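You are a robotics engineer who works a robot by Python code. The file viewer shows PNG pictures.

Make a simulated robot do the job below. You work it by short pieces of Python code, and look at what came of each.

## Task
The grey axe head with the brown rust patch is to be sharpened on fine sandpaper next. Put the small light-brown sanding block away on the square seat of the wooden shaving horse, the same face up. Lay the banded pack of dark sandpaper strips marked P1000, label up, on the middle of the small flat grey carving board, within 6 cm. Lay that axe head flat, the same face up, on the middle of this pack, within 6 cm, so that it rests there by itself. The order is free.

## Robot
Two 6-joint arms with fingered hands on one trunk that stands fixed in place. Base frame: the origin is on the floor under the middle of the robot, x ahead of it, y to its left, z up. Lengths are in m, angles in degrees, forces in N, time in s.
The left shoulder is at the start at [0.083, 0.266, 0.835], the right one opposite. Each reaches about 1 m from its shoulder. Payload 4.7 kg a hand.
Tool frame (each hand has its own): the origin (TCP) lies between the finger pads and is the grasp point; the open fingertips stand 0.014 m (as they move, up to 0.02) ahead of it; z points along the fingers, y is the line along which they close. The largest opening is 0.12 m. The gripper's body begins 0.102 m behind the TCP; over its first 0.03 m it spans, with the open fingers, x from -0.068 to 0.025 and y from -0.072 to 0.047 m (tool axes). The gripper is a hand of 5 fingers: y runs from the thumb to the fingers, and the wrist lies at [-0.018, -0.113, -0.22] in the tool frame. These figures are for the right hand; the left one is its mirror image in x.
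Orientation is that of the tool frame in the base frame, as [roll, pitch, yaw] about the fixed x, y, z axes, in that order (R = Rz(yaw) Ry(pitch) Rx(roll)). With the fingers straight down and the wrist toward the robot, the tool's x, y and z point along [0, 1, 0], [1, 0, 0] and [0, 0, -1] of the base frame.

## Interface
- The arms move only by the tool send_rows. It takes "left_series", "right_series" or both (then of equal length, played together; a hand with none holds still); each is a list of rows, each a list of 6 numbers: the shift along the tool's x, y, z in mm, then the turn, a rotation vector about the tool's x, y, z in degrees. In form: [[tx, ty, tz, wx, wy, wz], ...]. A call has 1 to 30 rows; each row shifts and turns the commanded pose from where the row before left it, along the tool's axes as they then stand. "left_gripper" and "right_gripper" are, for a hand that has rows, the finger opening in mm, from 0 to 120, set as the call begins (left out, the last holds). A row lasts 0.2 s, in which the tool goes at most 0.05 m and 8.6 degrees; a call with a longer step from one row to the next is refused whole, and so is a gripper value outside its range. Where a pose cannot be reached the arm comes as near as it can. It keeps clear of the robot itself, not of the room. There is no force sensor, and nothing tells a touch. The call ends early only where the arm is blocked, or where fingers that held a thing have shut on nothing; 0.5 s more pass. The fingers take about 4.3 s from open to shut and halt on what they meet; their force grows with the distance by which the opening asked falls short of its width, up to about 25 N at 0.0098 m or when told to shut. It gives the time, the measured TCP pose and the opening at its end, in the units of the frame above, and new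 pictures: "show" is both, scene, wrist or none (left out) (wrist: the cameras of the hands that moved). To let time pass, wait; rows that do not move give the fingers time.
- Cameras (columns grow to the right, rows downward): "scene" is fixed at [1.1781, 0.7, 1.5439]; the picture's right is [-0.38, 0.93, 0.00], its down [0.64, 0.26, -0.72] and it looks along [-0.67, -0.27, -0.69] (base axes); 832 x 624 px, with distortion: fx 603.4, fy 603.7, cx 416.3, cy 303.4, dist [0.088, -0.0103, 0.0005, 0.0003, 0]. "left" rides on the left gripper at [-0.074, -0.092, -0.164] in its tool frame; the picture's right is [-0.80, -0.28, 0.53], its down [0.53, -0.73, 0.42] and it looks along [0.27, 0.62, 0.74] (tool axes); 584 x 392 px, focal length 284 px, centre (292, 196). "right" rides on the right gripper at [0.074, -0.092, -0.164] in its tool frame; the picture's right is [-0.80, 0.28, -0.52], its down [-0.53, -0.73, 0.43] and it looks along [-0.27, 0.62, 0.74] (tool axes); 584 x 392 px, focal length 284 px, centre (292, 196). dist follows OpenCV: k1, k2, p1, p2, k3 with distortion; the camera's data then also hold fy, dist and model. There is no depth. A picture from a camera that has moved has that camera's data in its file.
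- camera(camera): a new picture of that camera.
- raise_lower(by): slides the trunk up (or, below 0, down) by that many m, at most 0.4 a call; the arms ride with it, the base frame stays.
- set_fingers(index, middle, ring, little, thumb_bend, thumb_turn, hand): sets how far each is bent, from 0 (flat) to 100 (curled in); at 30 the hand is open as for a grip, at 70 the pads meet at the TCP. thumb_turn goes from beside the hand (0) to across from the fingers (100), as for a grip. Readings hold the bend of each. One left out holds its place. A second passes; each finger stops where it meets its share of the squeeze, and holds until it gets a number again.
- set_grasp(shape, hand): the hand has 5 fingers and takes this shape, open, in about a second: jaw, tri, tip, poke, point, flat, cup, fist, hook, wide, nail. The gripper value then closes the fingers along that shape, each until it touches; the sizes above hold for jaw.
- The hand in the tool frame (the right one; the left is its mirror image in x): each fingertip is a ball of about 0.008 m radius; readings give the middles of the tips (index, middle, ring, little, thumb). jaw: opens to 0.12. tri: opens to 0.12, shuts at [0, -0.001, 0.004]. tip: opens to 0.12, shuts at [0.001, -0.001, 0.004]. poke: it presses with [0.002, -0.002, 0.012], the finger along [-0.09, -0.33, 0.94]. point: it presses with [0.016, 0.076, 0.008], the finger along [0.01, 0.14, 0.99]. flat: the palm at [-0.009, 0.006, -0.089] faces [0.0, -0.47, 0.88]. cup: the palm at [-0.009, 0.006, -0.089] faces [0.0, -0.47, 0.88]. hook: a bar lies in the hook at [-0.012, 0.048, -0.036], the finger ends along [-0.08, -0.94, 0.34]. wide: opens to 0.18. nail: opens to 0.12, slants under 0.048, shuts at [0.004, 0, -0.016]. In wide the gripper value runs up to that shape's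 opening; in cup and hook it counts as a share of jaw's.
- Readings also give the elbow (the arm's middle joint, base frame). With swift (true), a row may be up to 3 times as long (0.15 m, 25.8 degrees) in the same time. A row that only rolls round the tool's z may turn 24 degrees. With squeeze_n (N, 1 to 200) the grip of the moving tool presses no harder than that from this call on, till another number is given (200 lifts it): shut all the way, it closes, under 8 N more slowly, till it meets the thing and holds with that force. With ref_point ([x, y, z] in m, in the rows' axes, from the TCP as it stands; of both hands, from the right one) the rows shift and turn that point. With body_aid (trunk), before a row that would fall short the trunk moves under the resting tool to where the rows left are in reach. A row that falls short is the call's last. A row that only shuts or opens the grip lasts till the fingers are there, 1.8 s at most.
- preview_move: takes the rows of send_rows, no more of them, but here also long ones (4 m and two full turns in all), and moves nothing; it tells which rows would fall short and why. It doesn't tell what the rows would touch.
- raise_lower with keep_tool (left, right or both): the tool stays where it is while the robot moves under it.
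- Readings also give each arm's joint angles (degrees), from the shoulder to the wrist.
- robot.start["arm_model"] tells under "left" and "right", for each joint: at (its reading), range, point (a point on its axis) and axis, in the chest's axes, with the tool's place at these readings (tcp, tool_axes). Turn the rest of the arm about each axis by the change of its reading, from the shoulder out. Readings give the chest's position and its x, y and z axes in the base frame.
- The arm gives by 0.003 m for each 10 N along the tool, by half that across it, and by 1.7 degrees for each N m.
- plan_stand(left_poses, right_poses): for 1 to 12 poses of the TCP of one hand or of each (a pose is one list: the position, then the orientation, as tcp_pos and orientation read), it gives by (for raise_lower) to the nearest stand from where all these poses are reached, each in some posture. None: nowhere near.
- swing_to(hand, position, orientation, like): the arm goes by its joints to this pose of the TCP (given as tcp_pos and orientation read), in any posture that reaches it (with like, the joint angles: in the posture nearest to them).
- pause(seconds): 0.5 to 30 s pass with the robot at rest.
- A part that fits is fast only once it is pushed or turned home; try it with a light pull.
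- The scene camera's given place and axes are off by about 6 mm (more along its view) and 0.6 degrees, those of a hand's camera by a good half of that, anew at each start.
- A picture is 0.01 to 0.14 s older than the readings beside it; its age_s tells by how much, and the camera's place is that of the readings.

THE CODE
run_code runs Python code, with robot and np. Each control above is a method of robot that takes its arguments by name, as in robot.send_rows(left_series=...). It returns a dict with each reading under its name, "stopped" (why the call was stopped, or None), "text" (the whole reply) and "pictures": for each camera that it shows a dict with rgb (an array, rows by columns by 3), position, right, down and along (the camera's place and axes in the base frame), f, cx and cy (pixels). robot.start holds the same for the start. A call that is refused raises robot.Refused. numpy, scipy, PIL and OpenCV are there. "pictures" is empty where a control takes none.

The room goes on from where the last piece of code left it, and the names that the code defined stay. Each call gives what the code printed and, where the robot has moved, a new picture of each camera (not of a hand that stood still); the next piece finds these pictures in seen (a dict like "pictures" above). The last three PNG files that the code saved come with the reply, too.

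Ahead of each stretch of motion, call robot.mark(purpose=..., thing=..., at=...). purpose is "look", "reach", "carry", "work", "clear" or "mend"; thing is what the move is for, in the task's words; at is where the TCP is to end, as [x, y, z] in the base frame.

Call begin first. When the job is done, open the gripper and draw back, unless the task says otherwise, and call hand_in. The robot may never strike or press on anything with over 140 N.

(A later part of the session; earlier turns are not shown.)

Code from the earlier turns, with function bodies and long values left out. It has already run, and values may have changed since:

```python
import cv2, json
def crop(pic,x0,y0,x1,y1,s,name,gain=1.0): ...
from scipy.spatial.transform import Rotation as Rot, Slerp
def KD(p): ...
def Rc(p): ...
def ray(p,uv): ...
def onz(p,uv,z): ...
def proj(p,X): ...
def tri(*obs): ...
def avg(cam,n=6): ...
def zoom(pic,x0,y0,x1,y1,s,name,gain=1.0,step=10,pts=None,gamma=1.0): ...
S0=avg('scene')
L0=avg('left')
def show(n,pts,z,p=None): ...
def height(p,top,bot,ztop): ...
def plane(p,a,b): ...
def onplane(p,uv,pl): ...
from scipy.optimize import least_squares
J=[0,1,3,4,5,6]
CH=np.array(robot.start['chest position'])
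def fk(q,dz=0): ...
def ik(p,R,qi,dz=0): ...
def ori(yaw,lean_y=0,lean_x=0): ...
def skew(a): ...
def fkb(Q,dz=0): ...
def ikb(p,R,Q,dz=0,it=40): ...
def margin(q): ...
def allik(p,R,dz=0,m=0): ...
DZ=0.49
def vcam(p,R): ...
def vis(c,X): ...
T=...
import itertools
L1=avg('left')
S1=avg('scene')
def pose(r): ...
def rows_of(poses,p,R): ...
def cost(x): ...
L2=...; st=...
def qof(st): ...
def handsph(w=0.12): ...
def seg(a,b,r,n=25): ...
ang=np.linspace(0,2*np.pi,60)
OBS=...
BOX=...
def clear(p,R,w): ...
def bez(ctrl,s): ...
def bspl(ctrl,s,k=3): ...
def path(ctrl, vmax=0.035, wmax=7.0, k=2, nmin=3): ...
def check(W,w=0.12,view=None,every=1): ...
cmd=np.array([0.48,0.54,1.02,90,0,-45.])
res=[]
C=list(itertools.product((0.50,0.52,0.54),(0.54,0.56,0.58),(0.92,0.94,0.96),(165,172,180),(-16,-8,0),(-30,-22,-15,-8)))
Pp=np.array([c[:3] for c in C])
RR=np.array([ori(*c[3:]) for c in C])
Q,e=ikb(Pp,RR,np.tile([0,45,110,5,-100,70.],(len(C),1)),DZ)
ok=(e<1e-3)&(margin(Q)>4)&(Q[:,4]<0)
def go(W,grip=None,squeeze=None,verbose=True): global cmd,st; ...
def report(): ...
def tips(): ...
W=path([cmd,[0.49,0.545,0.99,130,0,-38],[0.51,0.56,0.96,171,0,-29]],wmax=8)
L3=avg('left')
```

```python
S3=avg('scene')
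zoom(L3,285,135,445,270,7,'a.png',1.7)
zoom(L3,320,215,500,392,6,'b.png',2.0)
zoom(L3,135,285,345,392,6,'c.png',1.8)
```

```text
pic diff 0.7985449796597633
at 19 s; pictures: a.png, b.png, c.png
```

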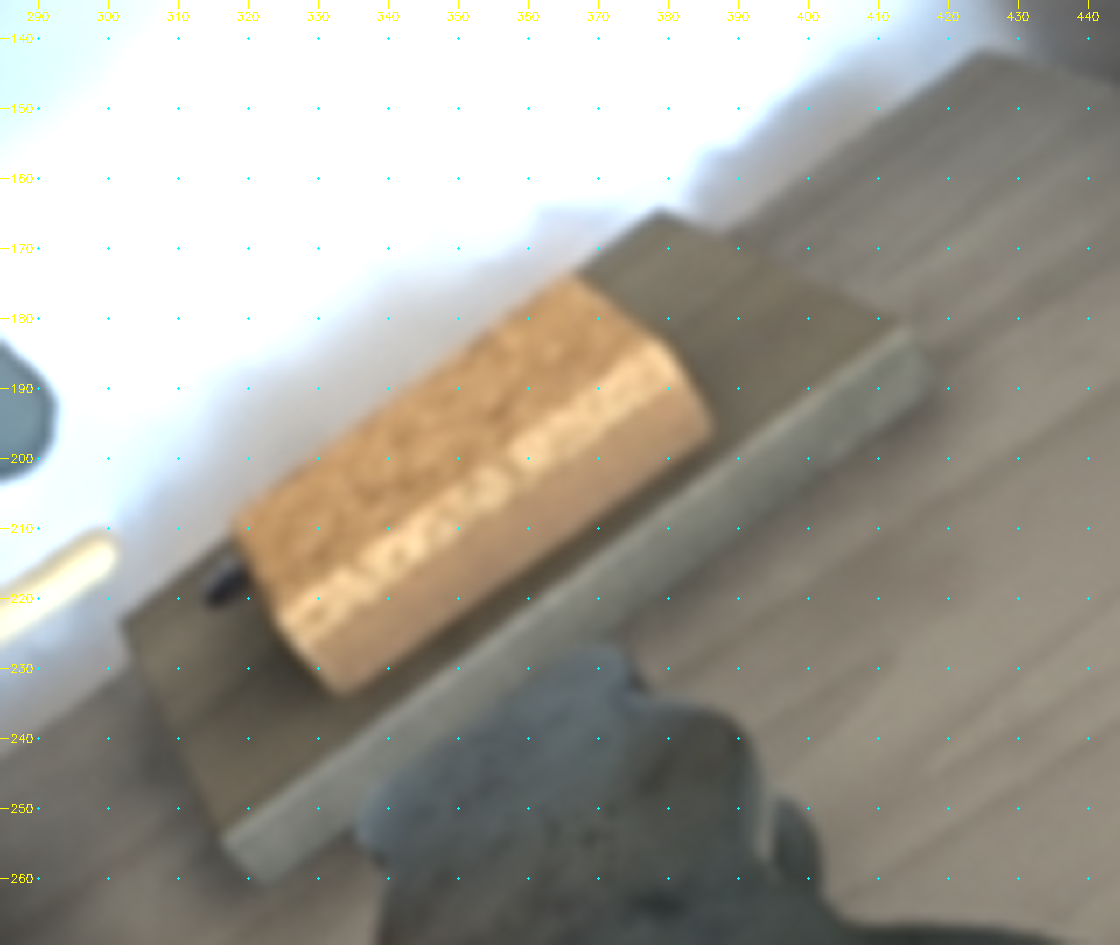

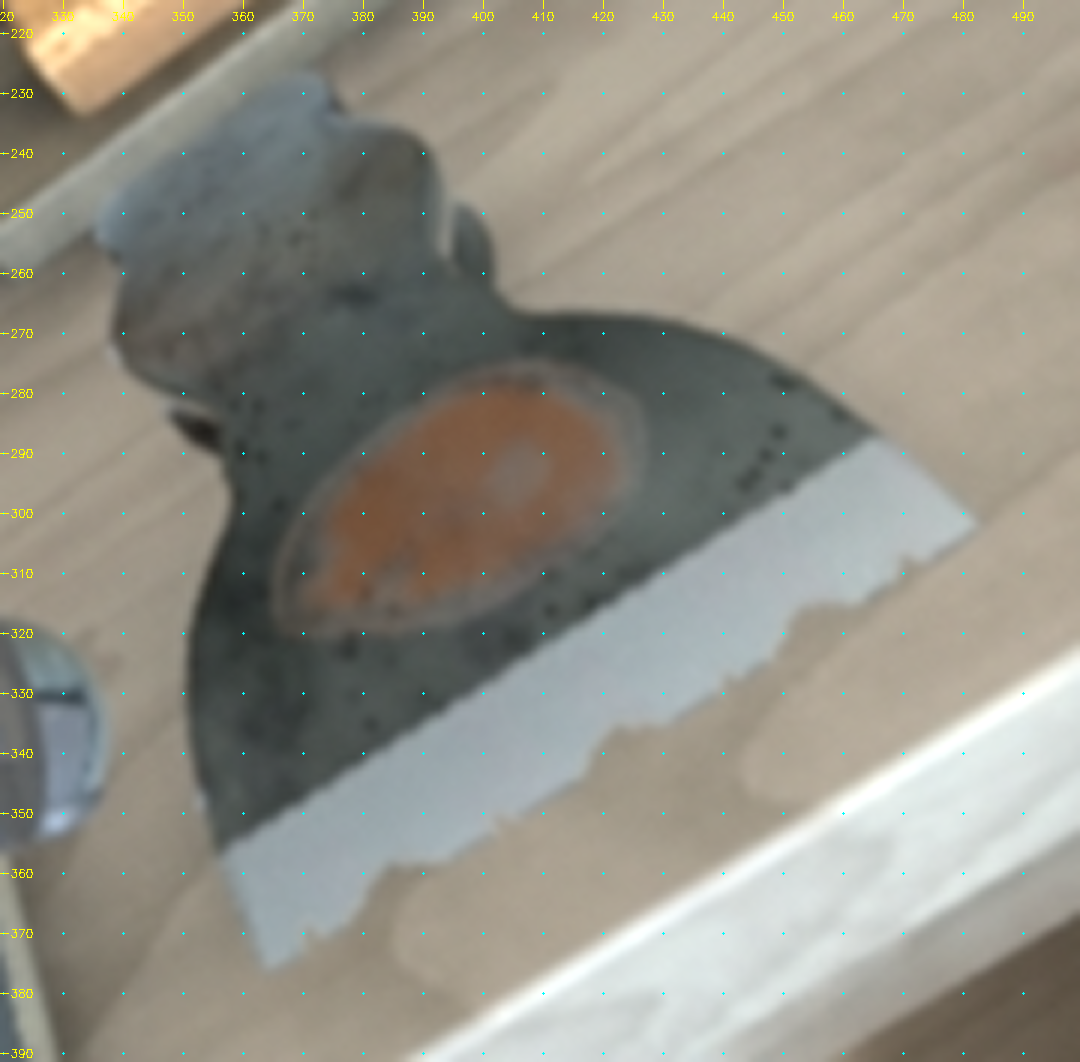

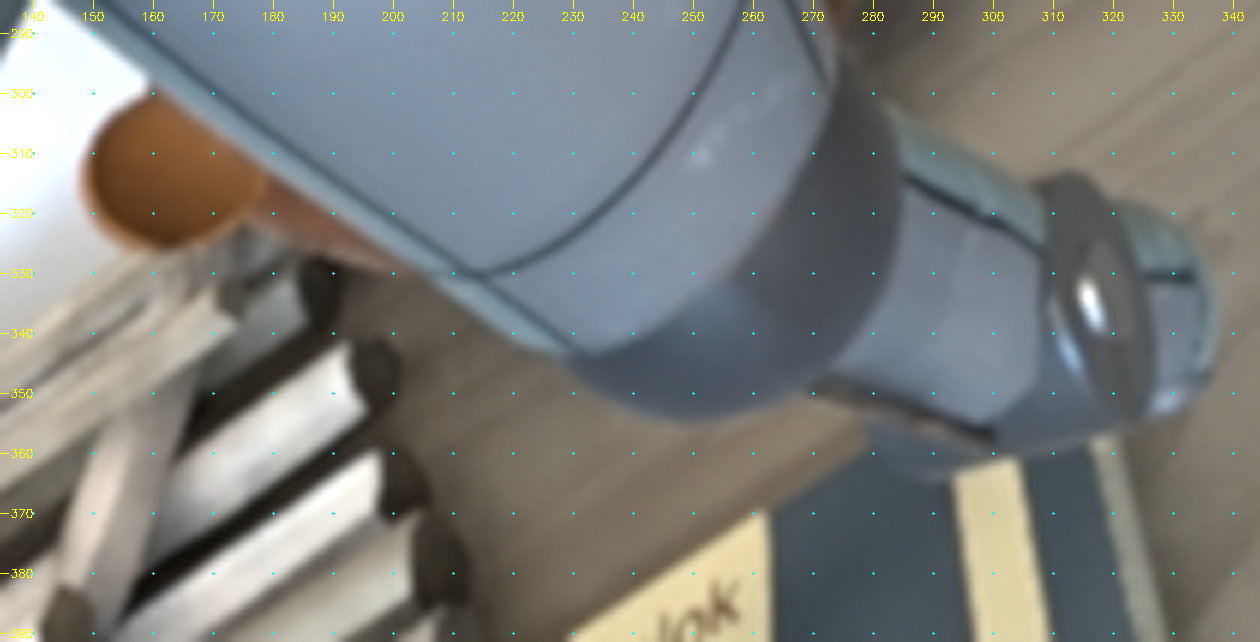

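```python
tp3=tips();print(tp3,proj(S3,tp3),proj(L3,tp3))
zoom(S3,440,200,570,295,9,'a.png',2.0,pts=proj(S3,tp3))
zoom(L3,200,130,310,240,8,'b.png',2.0,pts=proj(L3,tp3))
zoom(L2,300,260,584,392,4,'c.png',1.6,step=20)
```

```text
[[0.5247 0.6067 0.9836]
 [0.5047 0.6098 0.9822]
 [0.4849 0.611  0.9866]
 [0.4658 0.6081 1.0017]
 [0.5032 0.5136 0.9306]] [[529.4296 274.5849]
 [534.9365 267.2515]
 [539.5925 256.8033]
 [542.3516 240.4379]
 [468.8423 277.1048]] [[284.0198 195.5776]
 [265.8216 209.6544]
 [244.1214 219.2458]
 [214.2122 221.5757]
 [324.5809 337.41  ]]
at 19 s; pictures: a.png, b.png, c.png
```

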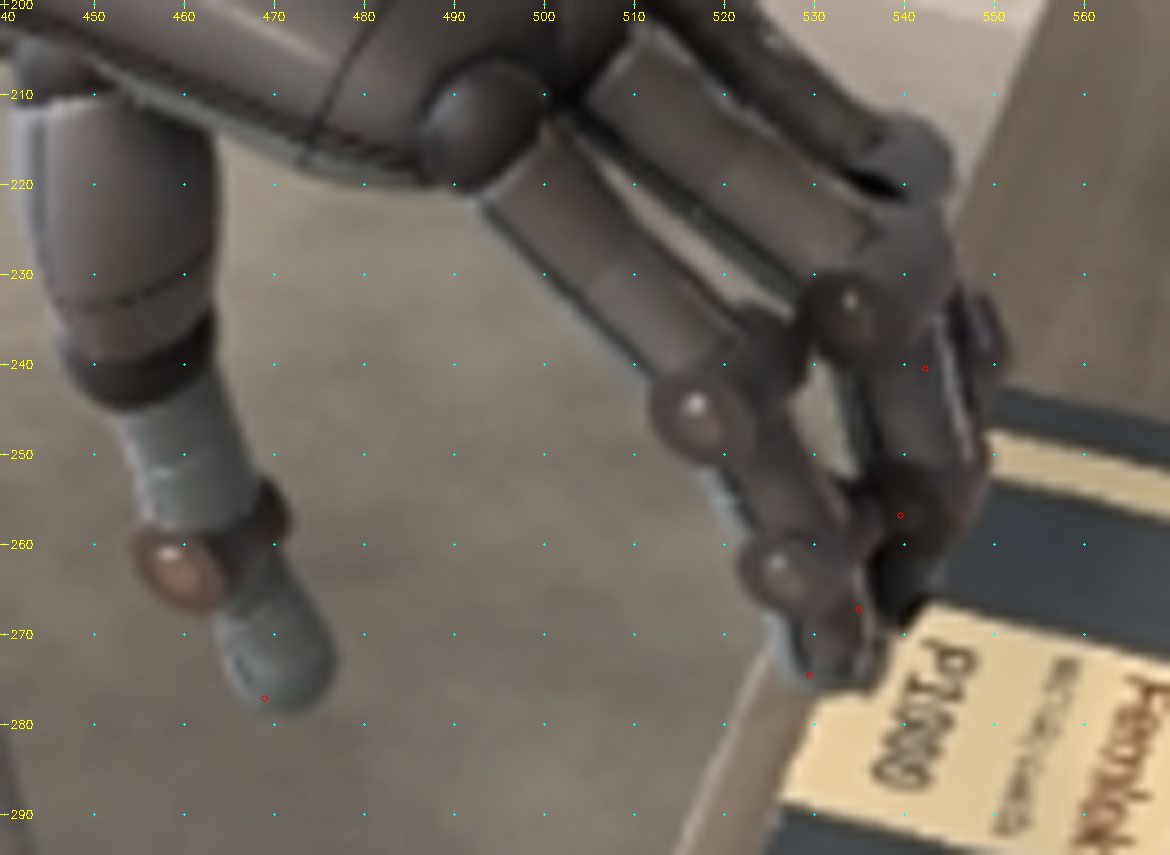

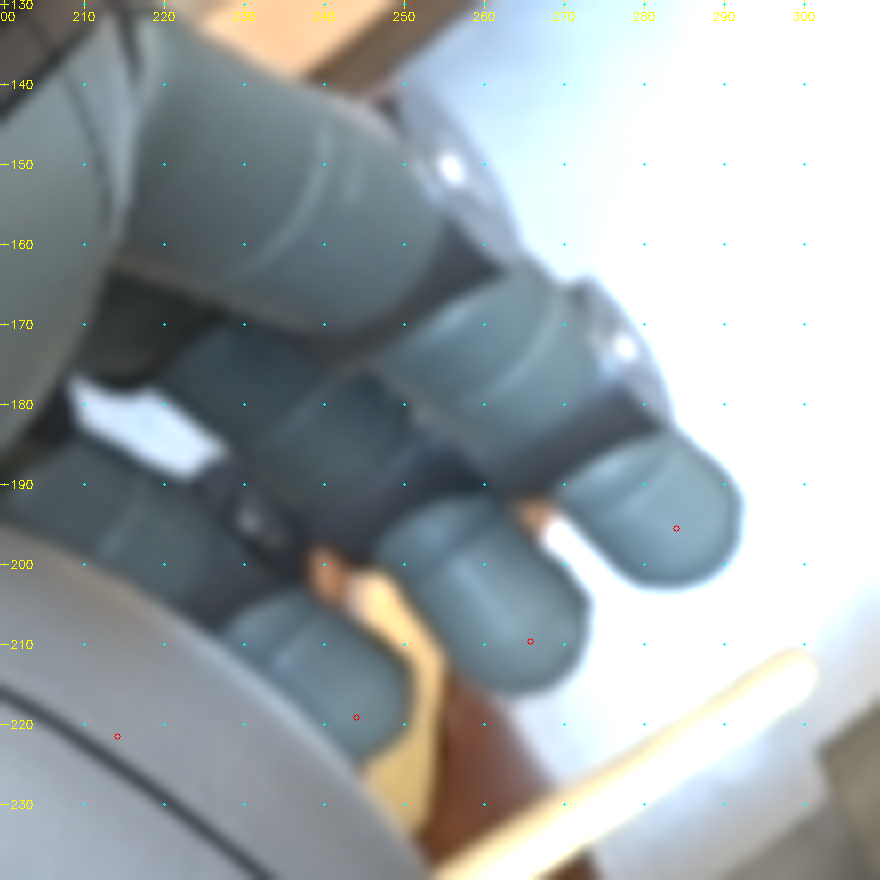

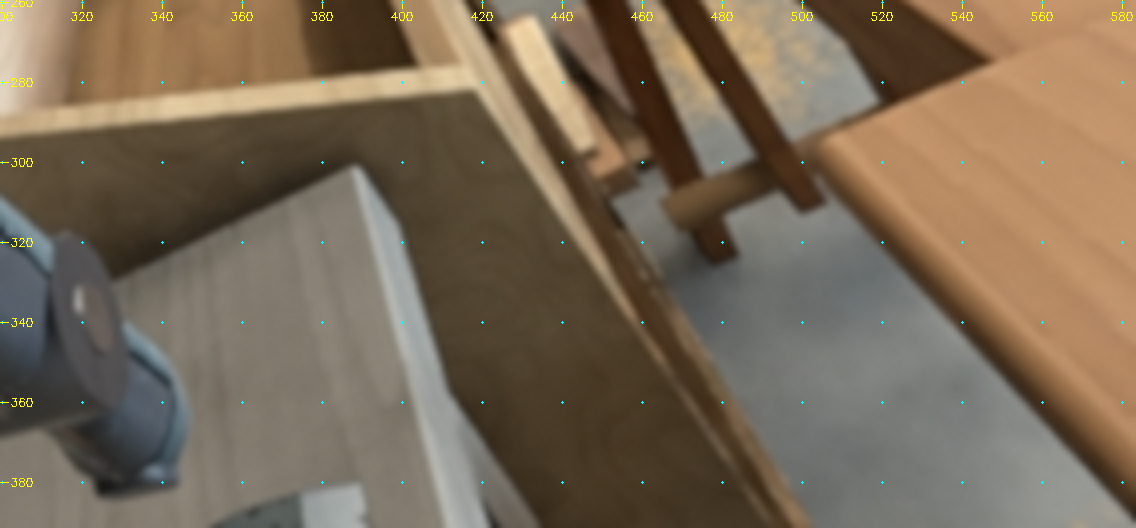

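```python
PICS={'S':S0,'L0':L0,'L1':L1,'L2':L2,'L3':L3}
KNOWN=[('S',tp3[4],(470.8,272.8)),('S',tp3[0],(532,270.7)),('L3',tp3[0],(283,193.8)),('L3',tp3[1],(264,207)),('L3',tp3[2],(242.3,216))]
OB={'bA':{'S':(637.5,368.3),'L0':(147.5,348.5),'L3':(316.3,254.5)},'bB':{'S':(726,390.5),'L3':(301.7,223.3)},'bC':{'S':(731.3,508),'L3':(379,164.2)},'bD':{'S':(625.5,476.3),'L3':(414,181)},
'bDb':{'S':(622.5,483),'L3':(417.7,190)},'bAb':{'L0':(156.5,349),'L3':(322,261.3)},'hole':{'S':(706,402),'L0':(110,353),'L1':(269,354.3)},
'tC':{'S':(724,589),'L3':(425,141.3)},'tD':{'S':(436.5,481),'L1':(330.3,233.5),'L2':(388,301)},
'ax+':{'S':(486.5,399),'L3':(482.5,301.5),'L1':(342.5,279),'L2':(389.5,380.5)},'ax-':{'S':(510.3,339),'L3':(364,376.3),'L1':(362,325.3)},
'bv+':{'S':(499,398.3),'L3':(465,287),'L1':(336.5,282),'L2':(375,382.5)},'bv-':{'S':(521,339.5),'L3':(356,357),'L1':(354.5,326.7)},'rust':{'S':(524,375.5),'L3':(405.5,294)},
'mark':{'S':(555.5,377),'L3':(378.5,263.5)},
'pC':{'S':(558.3,328.5),'L0':(213.5,346.5),'L1':(345,352)},'p1':{'S':(560.6,322.5),'L0':(214,359),'L1':(347,358)},'p2':{'S':(562.7,316.7),'L0':(215,370.3),'L1':(349,364.3)},'p3':{'S':(518.7,305),'L0':(258.5,349),'L1':(374.5,352.3)},
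'pl+':{'S':(568.5,299),'L3':(262,369.3),'L1':(356.5,384.7)},'pl-':{'S':(526.3,288.5),'L1':(383.5,373)}}
LEVEL=[['bA','bB','bC','bD','hole'],['bDb','bAb','tC','tD'],['pC','p1','p2','p3','pl+','pl-']]
def corr(p,x=None):
    x=XC if x is None else x
    d=x[:6] if 'dist' in p else x[6:12]
    M=Rc(p); U,_,V=np.linalg.svd(M); M=U@V
    q=dict(p); q['position']=p['position']+M@d[:3]; M=M@Rot.from_rotvec(d[3:]).as_matrix()
    q['right'],q['down'],q['along']=M.T; return q
def BA(extra=None):
    global XC,PTS
    names=list(OB); X0=np.array([tri(*[(PICS[k],v) for k,v in OB[n].items()])[0] for n in names])
    def f(x):
        cs={k:corr(p,x) for k,p in PICS.items()}; X=dict(zip(names,x[12:].reshape(-1,3)))
        r=[x[:12]/np.r_[.004,.004,.007,[.007]*3,.0025,.0025,.003,[.004]*3]]
        for k,P,uv in KNOWN: r.append((proj(cs[k],P)[0]-uv)/1.0)
        for n in names:
            for k,uv in OB[n].items(): r.append((proj(cs[k],X[n])[0]-uv)/0.6)
        for g in LEVEL:
            z=np.array([X[n][2] for n in g]); r.append((z-z.mean())/0.0007)
        if extra: r.append(extra(X))
        return np.concatenate(r)
    s=least_squares(f,np.r_[np.zeros(12),X0.ravel()],loss='soft_l1',x_scale=0.01)
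    XC=s.x[:12];PTS=dict(zip(names,s.x[12:].reshape(-1,3)))
    print('rms',np.sqrt(np.mean(s.fun**2)),'max',np.abs(s.fun).max(),XC)
    for n in names: print(n,PTS[n])
BA()
Sc=corr(S0);L3c=corr(L3);L0c=corr(L0);L1c=corr(L1)
print('spoon tip',tri((Sc,(609,324)),(L3c,(299,213.3))),'head',tri((Sc,(607,227)),(L3c,(163.5,313))))
print('stick',tri((Sc,(585.5,271)),(L3c,(207.5,379))),tri((Sc,(604,271)),(L3c,(202,366))))
for a,b in [((650.5,380),(324,223)),((695,392.3),(317.5,208.7)),((690.3,453.5),(366,173.3)),((642,439),(379,183)),((637,449),(386.5,195.7))]: print('block',tri((Sc,a),(L3c,b)))
print('block bottom',tri((L0c,(140.5,327)),(L3c,(333,234))))
for a,b,c in [((313,293),(546,178),(519,272)),((419,324),(379,267),(433,309)),((224,403),(416,68),(447,185))]:
    print(tri((Sc,a),(L0c,b),(L1c,c)))
```

```text
rms 0.45440088596161715 max 2.0203504307441498 [-0.0013  0.0018  0.0022 -0.0038 -0.0017  0.0015  0.0001 -0.      0.0018 -0.0081  0.0052 -0.0013]
bA [0.4747 0.7872 0.798 ]
bB [0.469  0.9128 0.7979]
bC [0.6664 0.9242 0.7978]
bD [0.6729 0.7964 0.7982]
bDb [0.6716 0.7967 0.7792]
bAb [0.4746 0.7896 0.7791]
hole [0.503  0.8874 0.7983]
tC [0.7655 0.9235 0.779 ]
tD [0.7672 0.5604 0.7793]
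ax+ [0.6099 0.5837 0.7824]
ax- [0.4723 0.584  0.7808]
bv+ [0.6073 0.6008 0.7895]
bv- [0.4739 0.6015 0.7879]
rust [0.5551 0.6266 0.7964]
mark [0.5509 0.6735 0.8104]
pC [0.4287 0.6536 0.7915]
p1 [0.413  0.6545 0.7916]
p2 [0.3985 0.6548 0.7917]
p3 [0.3987 0.5777 0.7919]
pl+ [0.3508 0.6546 0.7916]
pl- [0.352  0.5779 0.7917]
spoon tip (array([0.5066, 0.726 , 0.9053]), [0.0, 0.0]) head (array([0.3023, 0.6849, 0.9245]), [0.0007, 0.0007])
stick (array([0.2804, 0.6689, 0.8115]), [0.0046, 0.0046]) (array([0.2626, 0.6997, 0.8085]), [0.0057, 0.0057])
block (array([0.517 , 0.8042, 0.8273]), [0.0008, 0.0008])
block (array([0.5174, 0.8644, 0.827 ]), [0.0005, 0.0005])
block (array([0.6262, 0.8652, 0.8268]), [0.0006, 0.0006])
block (array([0.6269, 0.8052, 0.8276]), [0.0006, 0.0006])
block (array([0.6256, 0.8048, 0.8006]), [0.0004, 0.0004])
block bottom (array([0.5164, 0.807 , 0.7987]), [0.0003, 0.0003])
(array([0.4444, 0.1757, 0.722 ]), [0.0025, 0.0025, 0.0018])
(array([0.445 , 0.4019, 0.7199]), [0.0029, 0.0003, 0.0027])
(array([0.7355, 0.1724, 0.7221]), [0.0022, 0.0029, 0.0046])
at 19 s; pictures: none, as the robot has not moved
```

```python
OBS['spoon']=seg([0.505,0.726,0.905],[0.275,0.752,0.91],0.007)
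OBS['spoonh']=np.array([[0.302,0.685,0.9245,0.02],[0.326,0.70,0.915,0.012],[0.27,0.752,0.91,0.028],[0.46,0.86,0.93,0.025]])
print('far spoon',tri((Sc,(716,313)),(L1c,(253,368))),tri((Sc,(716,313)),(L1c,(290,380))),tri((Sc,(738,283)),(L1c,(253,368))))
pl=plane(L3c,(231,131),(375,7))
for uv in [(765,300),(767,620)]: print('ledge top',onplane(Sc,uv,pl))
W=path([cmd,[0.60,0.59,0.925,176,0,-14],[0.625,0.72,0.875,180,0,-2],[0.60,0.815,0.865,180,0,0],[0.576,0.8348,0.856,180,0,0]])
check(W,0.09)
```

```text
far spoon (array([0.4592, 0.856 , 0.9323]), [0.0008, 0.0008]) (array([0.4045, 0.8396, 0.8624]), [0.0363, 0.0363]) (array([0.4489, 0.8516, 0.9694]), [0.0201, 0.0201])
ledge top [0.5302 0.8819 1.0304]
ledge top [0.919  0.8748 1.0428]
0 [0.516 0.562 0.958] [171.   0. -28.] [  11.   22.  116.  -45. -108.   60.] m6 e0.000 dq2 spoon 0.115 
1 [0.532 0.569 0.951] [172.   0. -25.] [  13.   24.  112.  -40. -110.   63.] m5 e0.000 dq4 spoon 0.105 
2 [0.559 0.582 0.939] [174.   0. -20.] [  17.   27.  105.  -32. -111.   68.] m4 e0.000 dq8 spoon 0.088 
3 [0.582 0.6   0.927] [175.   0. -16.] [  20.   31.   98.  -24. -110.   72.] m5 e0.000 dq8 spoon 0.075 
4 [0.601 0.623 0.914] [177.   0. -12.] [  22.   34.   91.  -17. -107.   76.] m7 e0.000 dq7 spoon 0.057 
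5 [0.612 0.651 0.902] [178.   0.  -8.] [  24.   37.   84.  -10. -104.   78.] m11 e0.000 dq6 spoon 0.044 
6 [0.617 0.68  0.891] [179.   0.  -6.] [ 25.  40.  78.  -5. -99.  79.] m15 e0.000 dq6 spoon 0.042 
7 [0.619 0.711 0.881] [179.   0.  -4.] [ 26.  42.  71.  -1. -95.  79.] m20 e0.000 dq6 spoon 0.054 
8 [0.617 0.742 0.874] [180.   0.  -2.] [ 27.  44.  65.   3. -90.  78.] m25 e0.000 dq6 spoon 0.072 
9 [0.611 0.773 0.869] [180.   0.  -1.] [ 27.  47.  60.   6. -85.  76.] m29 e0.000 dq5 spoonh 0.066 
10 [0.6   0.803 0.865] [180.   0.  -0.] [ 27.  49.  55.   8. -81.  75.] m33 e0.000 dq4 ledge 0.042 
11 [0.588 0.822 0.861] [180.   0.  -0.] [ 27.  50.  53.  10. -79.  74.] m36 e0.000 dq2 ledge 0.03 
12 [0.579 0.832 0.857] [180.   0.  -0.] [ 26.  51.  52.  11. -77.  73.] m37 e0.000 dq1 ledge 0.028 
13 [0.576 0.835 0.856] [180.   0.   0.] [ 26.  51.  52.  11. -77.  73.] m37 e0.000 dq0 spoonh 0.027
at 19 s; pictures: none, as the robot has not moved
```

```python
robot.mark(purpose="reach",thing="small light-brown sanding block",at=[0.576,0.835,0.818])
go(W)
L4=avg('left');S4=avg('scene');tp4=tips();print(tp4)
zoom(L4,150,130,450,392,4,'a.png',1.5,step=20,pts=proj(corr(L4),tp4))
zoom(S4,560,240,800,520,4,'b.png',1.7,step=20,pts=proj(Sc,tp4))
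```

```text
t 22.7 cmd [  0.576    0.8348   0.856  180.       0.       0.    ] pos [0.5756 0.8344 0.8549] err mm [-0.4 -0.4 -1.1] rot err [-0.2  0.2 -0.1] w 0.0897 bend [40.0, 40.0, 40.0, 40.0, 40.0, 99.0] q [ 24.4  51.4  55.   11.8 -78.6  73.9] chest [0.0056, 0.0034, 1.3209]
pic diff 4.719607620445438
pic diff 0.7982772435897436
[[0.5825 0.8884 0.851 ]
 [0.5623 0.8876 0.85  ]
 [0.5425 0.8881 0.8548]
 [0.5242 0.8902 0.8709]
 [0.5758 0.7793 0.8507]]
at 23 s; pictures: scene, left, a.png, b.png
```

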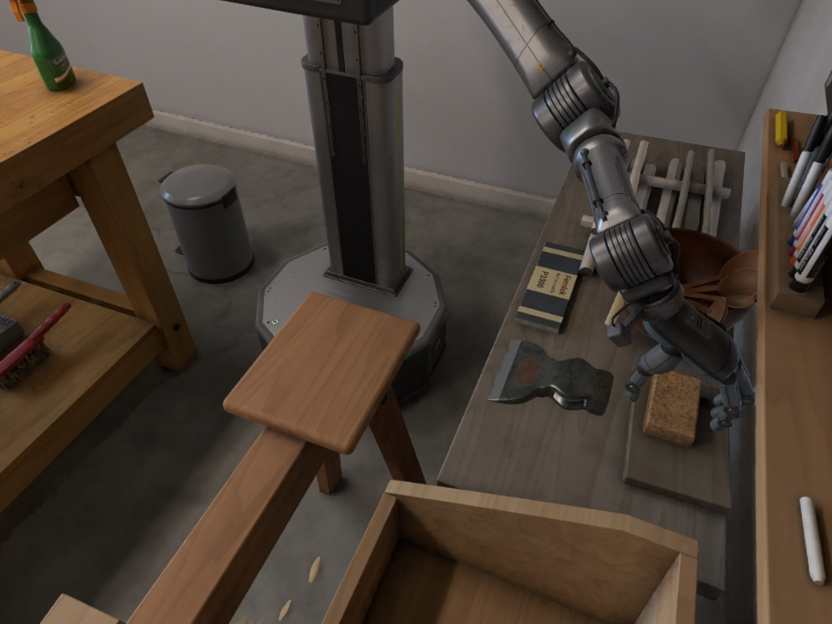

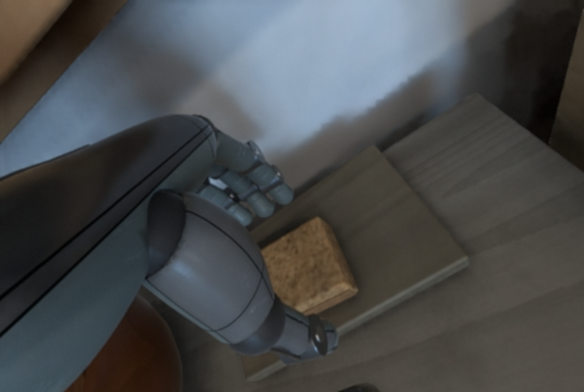

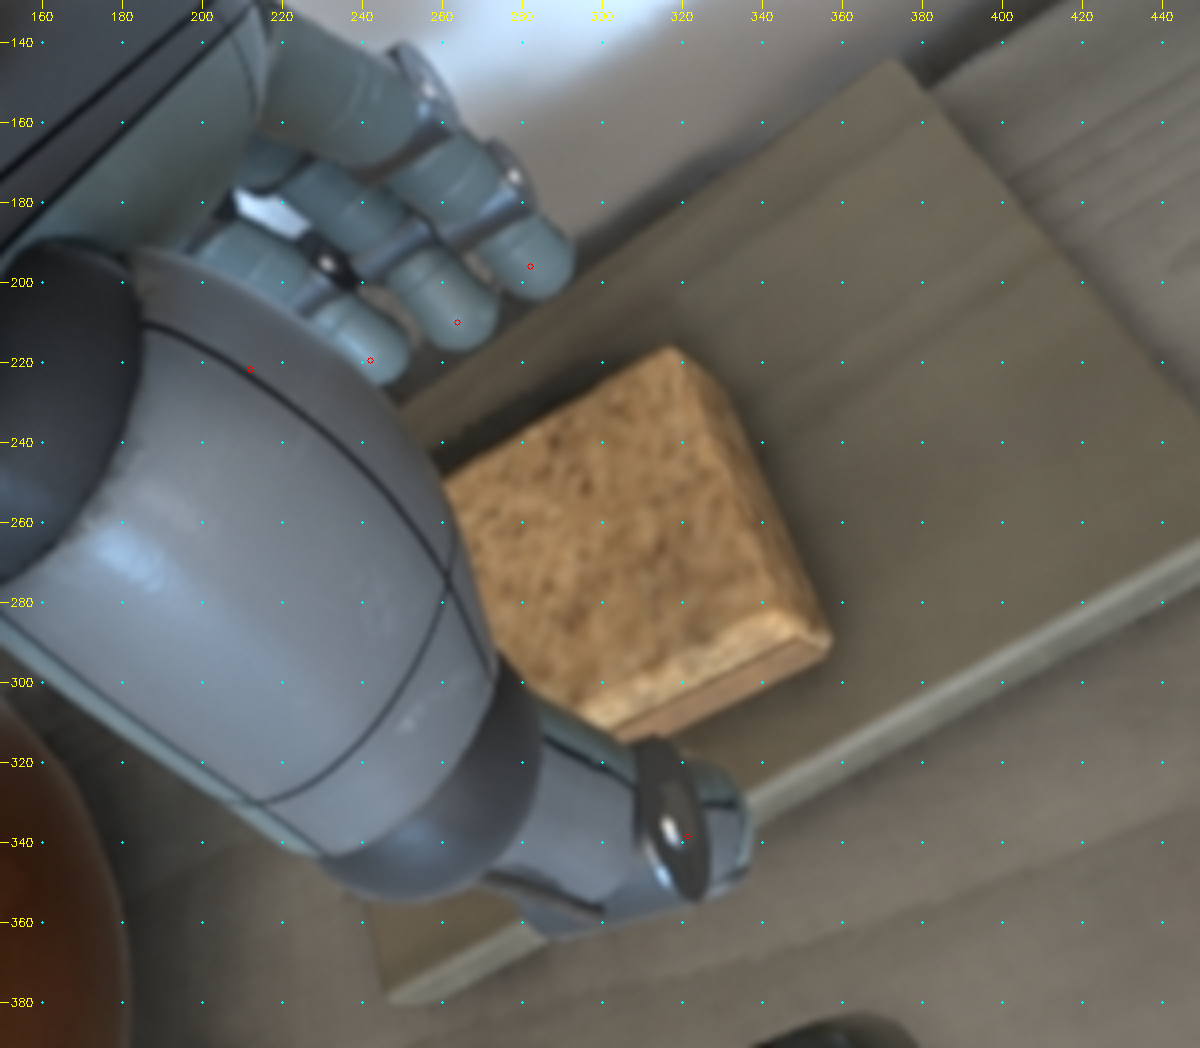

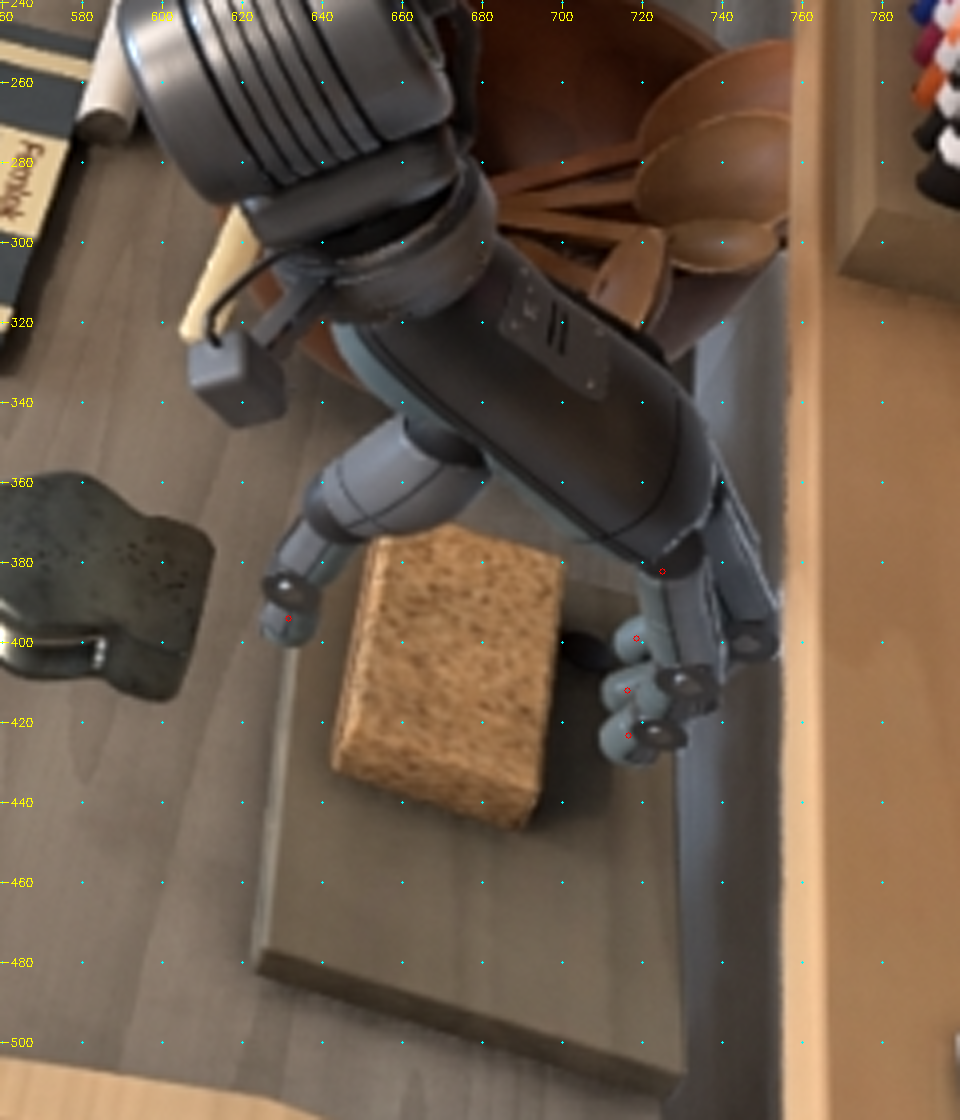

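```python
L4c=corr(L4)
d=np.abs(S4['rgb']-S1['rgb']).mean(2); 
zoom(np.repeat(d[...,None],3,2),460,200,790,530,3,'a.png',5,step=20)
zoom(S4,625,355,735,465,9,'b.png',1.7)
zoom(L4,290,80,500,320,4,'c.png',1.7,pts=proj(L4c,[PTS[k] for k in ('bC','bD','bDb','tC')]))
print(tri((Sc,(695,437)),(L4c,(318.5,215.5))),tri((Sc,(646.5,422.5)),(L4c,(345,283))),tri((Sc,(642.5,432)),(L4c,(357.5,291))))
show('blk',[(700.3,379),(695,437),(646.5,422.5)],0.8273,Sc)
print(st['text'])
```

```text
(array([0.5977, 0.869 , 0.8283]), [0.0003, 0.0003]) (array([0.5962, 0.8087, 0.8268]), [0.0014, 0.0014]) (array([0.5951, 0.8085, 0.8017]), [0.0005, 0.0005])
blk 0.8273
   (700.3, 379) [0.4884 0.87   0.8273]
   (695, 437) [0.5966 0.8695 0.8273]
   (646.5, 422.5) [0.5975 0.8074 0.8273]
time: 22.7
left_tcp_pos: [0.5756, 0.8344, 0.8549]
left_orientation: [-179.8, -0.2, 179.9]
left_width: 0.0897
left_shape: jaw
left_bend: [40.0, 40.0, 40.0, 40.0, 40.0, 99.0]
left_fingertips: [[-0.0068, 0.054, 0.0037], [0.0134, 0.0532, 0.0048], [0.0332, 0.0536, 0.0], [0.0516, 0.0557, -0.016], [-0.0003, -0.0551, 0.0044]]
left_joint angles: [24.4, 51.4, 0.0, 55.0, 11.8, -78.6, 73.9]
left_elbow: [0.2533, 0.5864, 1.0991]
right_tcp_pos: [0.7077, 0.0663, 1.5815]
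right_orientation: [-179.9, 0.1, 90.0]
right_width: 0.1198
right_shape: jaw
right_bend: [30.0, 30.0, 30.0, 30.0, 30.0, 97.0]
right_fingertips: [[0.0069, 0.069, 0.0043], [-0.013, 0.0678, 0.0047], [-0.0327, 0.0695, 0.0008], [-0.0514, 0.0673, -0.022], [-0.0001, -0.0692, 0.0034]]
right_joint angles: [120.3, 4.6, 0.0, 36.4, 12.8, -114.9, 28.8]
right_elbow: [0.4347, -0.0961, 1.5567]
left joints allow a turn about the tool's z of: [90.0, -30.0]
trunk travel left (down, up): [-0.798, 0.142]
chest position: [0.0056, 0.0034, 1.3209]
chest axes: [[1.0, 0.0, -0.0043], [0.0, 1.0, -0.0031], [0.0043, 0.0031, 1.0]]
at 23 s; pictures: a.png, b.png, c.png
```

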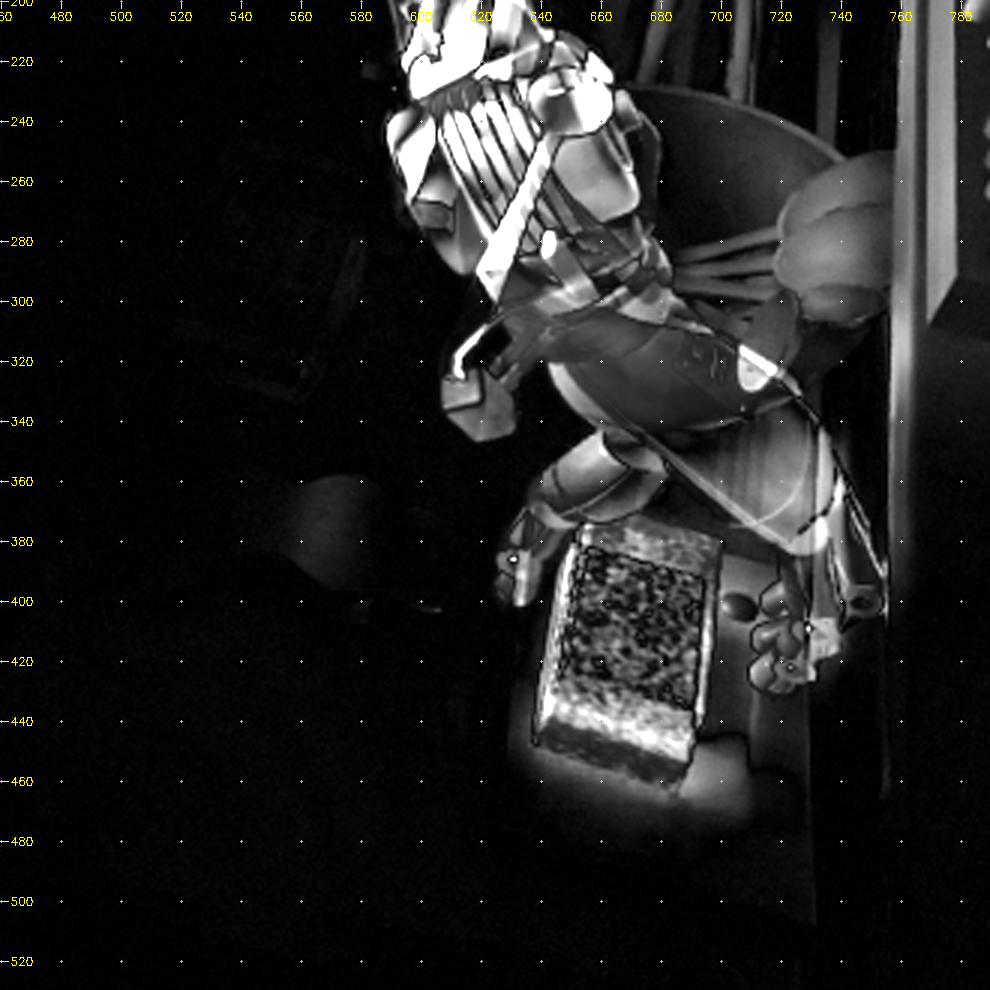

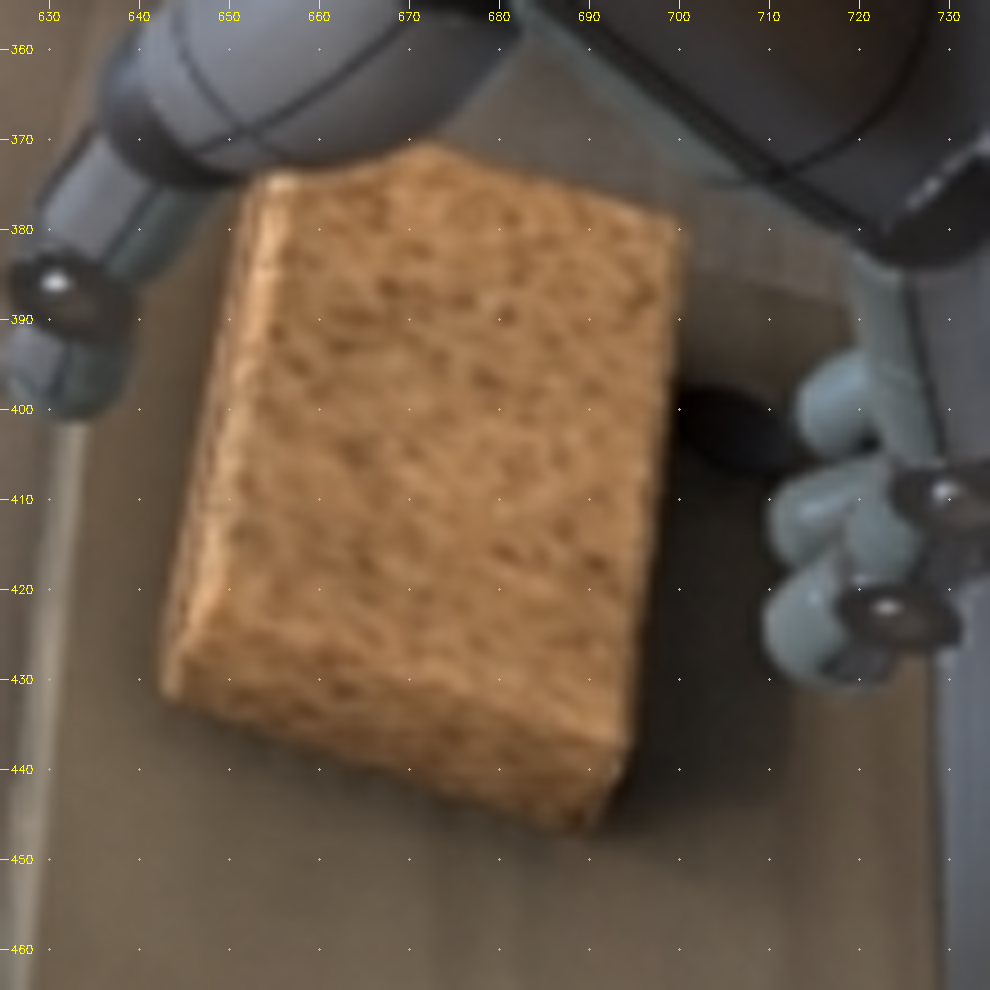

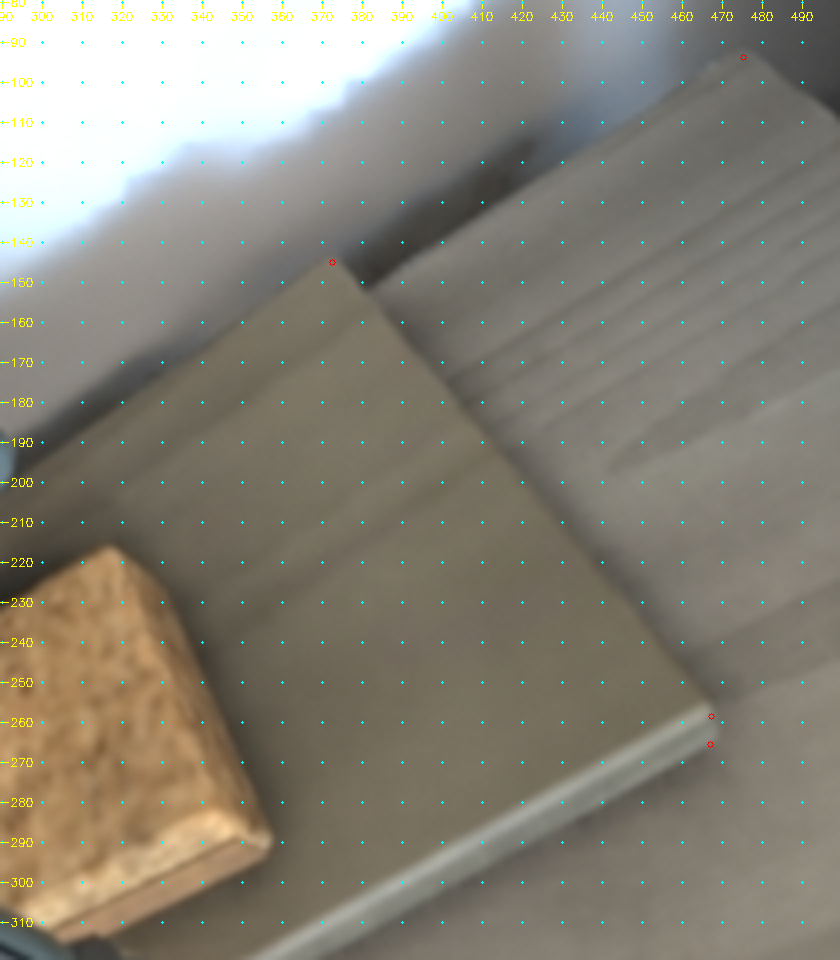

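```python
PICS['L4']=L4
OB['bC']['L4']=(373.3,143.3);OB['bD']['L4']=(467,255.5);OB['bDb']['L4']=(469,263.5);OB['tC']['L4']=(476.5,91.5);OB['bA']['L4']=(245.5,377.5)
KNOWN+=[('S',tp4[4],(632,394.5)),('S',tp4[0],(716.5,423.7))]
BA()
Sc=corr(S0);L3c=corr(L3);L0c=corr(L0);L1c=corr(L1);L4c=corr(L4)
print('far spoon tip',tri((Sc,(710,330.5)),(L1c,(248.5,359))),'base',tri((Sc,(722,297)),(L1c,(259.5,378))))
show('blk',[(700.3,379),(695,437),(646.5,422.5)],0.8273,Sc)
OBS['spoonh']=np.array([[0.302,0.685,0.9245,0.02],[0.326,0.70,0.915,0.012],[0.27,0.752,0.91,0.028],[0.459,0.856,0.932,0.018],[0.472,0.851,0.934,0.015]])
W=path([cmd,[0.563,0.8387,0.845,180,7,0],[0.561,0.8387,0.817,180,8,0]],vmax=0.016,wmax=4)
print(ori(180,8));check(W,0.09)
```

```text
rms 0.5326396232476586 max 2.827613186230925 [-0.0015  0.0021 -0.0015 -0.0034 -0.0022  0.002   0.0001  0.0005  0.0015 -0.0072  0.0052 -0.0017]
bA [0.4743 0.7879 0.7977]
bB [0.469  0.9138 0.7975]
bC [0.6676 0.9253 0.7976]
bD [0.6737 0.7978 0.7977]
bDb [0.6732 0.797  0.7791]
bAb [0.4745 0.7896 0.779 ]
hole [0.5031 0.8882 0.7979]
tC [0.7673 0.9244 0.7793]
tD [0.7681 0.5603 0.779 ]
ax+ [0.61   0.5837 0.7819]
ax- [0.4723 0.5837 0.7806]
bv+ [0.6074 0.6009 0.7889]
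bv- [0.4738 0.6014 0.7876]
rust [0.5551 0.6266 0.7959]
mark [0.5508 0.6737 0.8099]
pC [0.4285 0.6537 0.7913]
p1 [0.4128 0.6546 0.7914]
p2 [0.3984 0.6549 0.7915]
p3 [0.3984 0.5777 0.7917]
pl+ [0.3507 0.6545 0.7915]
pl- [0.3519 0.5777 0.7916]
far spoon tip (array([0.4861, 0.8594, 0.9279]), [0.0067, 0.0067]) base (array([0.4302, 0.8537, 0.9318]), [0.0107, 0.0107])
blk 0.8273
   (700.3, 379) [0.4888 0.8708 0.8273]
   (695, 437) [0.5973 0.8703 0.8273]
   (646.5, 422.5) [0.5982 0.8081 0.8273]
[[-0.9903  0.     -0.1392]
 [ 0.      1.      0.    ]
 [ 0.1392  0.     -0.9903]]
0 [0.575 0.835 0.855] [180.   1.   0.] [ 26.  51.  52.  11. -77.  73.] m37 e0.000 dq3 spoonh 0.025 
1 [0.57  0.836 0.85 ] [180.   3.   0.] [ 27.  50.  49.  10. -78.  71.] m37 e0.000 dq2 spoonh 0.024 
2 [0.564 0.838 0.836] [180.   6.   0.] [ 29.  49.  45.   7. -77.  69.] m37 e0.000 dq4 spoonh 0.021 
3 [0.562 0.839 0.826] [180.   8.   0.] [ 30.  48.  41.   6. -76.  68.] m39 e0.000 dq3 spoonh 0.02 
4 [0.561 0.839 0.819] [180.   8.   0.] [ 31.  48.  40.   5. -75.  68.] m37 e0.000 dq1 spoonh 0.02 
5 [0.561 0.839 0.817] [180.   8.   0.] [ 31.  48.  39.   5. -74.  68.] m37 e0.000 dq0 spoonh 0.02
at 23 s; pictures: none, as the robot has not moved
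```

```python
robot.mark(purpose="reach",thing="small light-brown sanding block",at=[0.561,0.839,0.817])
W=path([cmd,[0.563,0.839,0.845,180,7,0],[0.561,0.8392,0.8175,180,8,0]],vmax=0.016,wmax=4)
go(W)
Sx=avg('scene',2)
def shift(a,b,x0,y0,x1,y1,m=25):
    g=lambda p: cv2.cvtColor(p['rgb'].astype(np.float32),cv2.COLOR_RGB2GRAY)
    r_=cv2.matchTemplate(g(b)[y0-m:y1+m,x0-m:x1+m],g(a)[y0:y1,x0:x1],cv2.TM_CCOEFF_NORMED)
    _,v,_,l=cv2.minMaxLoc(r_); return l[0]-m,l[1]-m,round(v,2)
sh=shift(S4,Sx,648,412,696,450); print('block shift',sh)
def grip(w,sq=None):
    global st
    kw={'squeeze_n':sq} if sq else {}
    st=robot.send_rows(left_series=[[0]*6],left_gripper=w,**kw); print(st['stopped']); report(); print(tips())
if abs(sh[0])<=2 and abs(sh[1])<=2:
    grip(0,12)
    S5=avg('scene',3);zoom(S5,560,240,800,520,4,'b.png',1.7,step=20)
```

```text
t 24.5 cmd [  0.561    0.8392   0.8175 180.       8.       0.    ] pos [0.5608 0.8405 0.817 ] err mm [-0.2  1.3 -0.5] rot err [ 0.1  -0.2  -0.11] w 0.0897 bend [40.0, 40.0, 40.0, 40.0, 40.0, 99.0] q [ 28.9  48.1  43.1   5.8 -76.3  68.8] chest [0.0058, 0.0033, 1.3209]
pic diff 0.7995343832182774
block shift (0, 0, 0.98)
None
t 26.7 cmd [  0.561    0.8392   0.8175 180.       8.       0.    ] pos [0.5602 0.8398 0.8164] err mm [-0.8  0.6 -1.1] rot err [ 0.1  -0.2  -0.11] w 0.0544 bend [53.0, 53.0, 53.0, 57.0, 52.0, 100.0] q [ 28.6  48.2  43.7   6.  -76.5  68.9] chest [0.0058, 0.0034, 1.3209]
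[[0.5664 0.8741 0.8108]
 [0.5467 0.8737 0.8136]
 [0.5279 0.8733 0.8213]
 [0.5128 0.8711 0.8371]
 [0.5611 0.799  0.8136]]
pic diff 0.7991838223208415
at 27 s; pictures: scene, left, b.png
```

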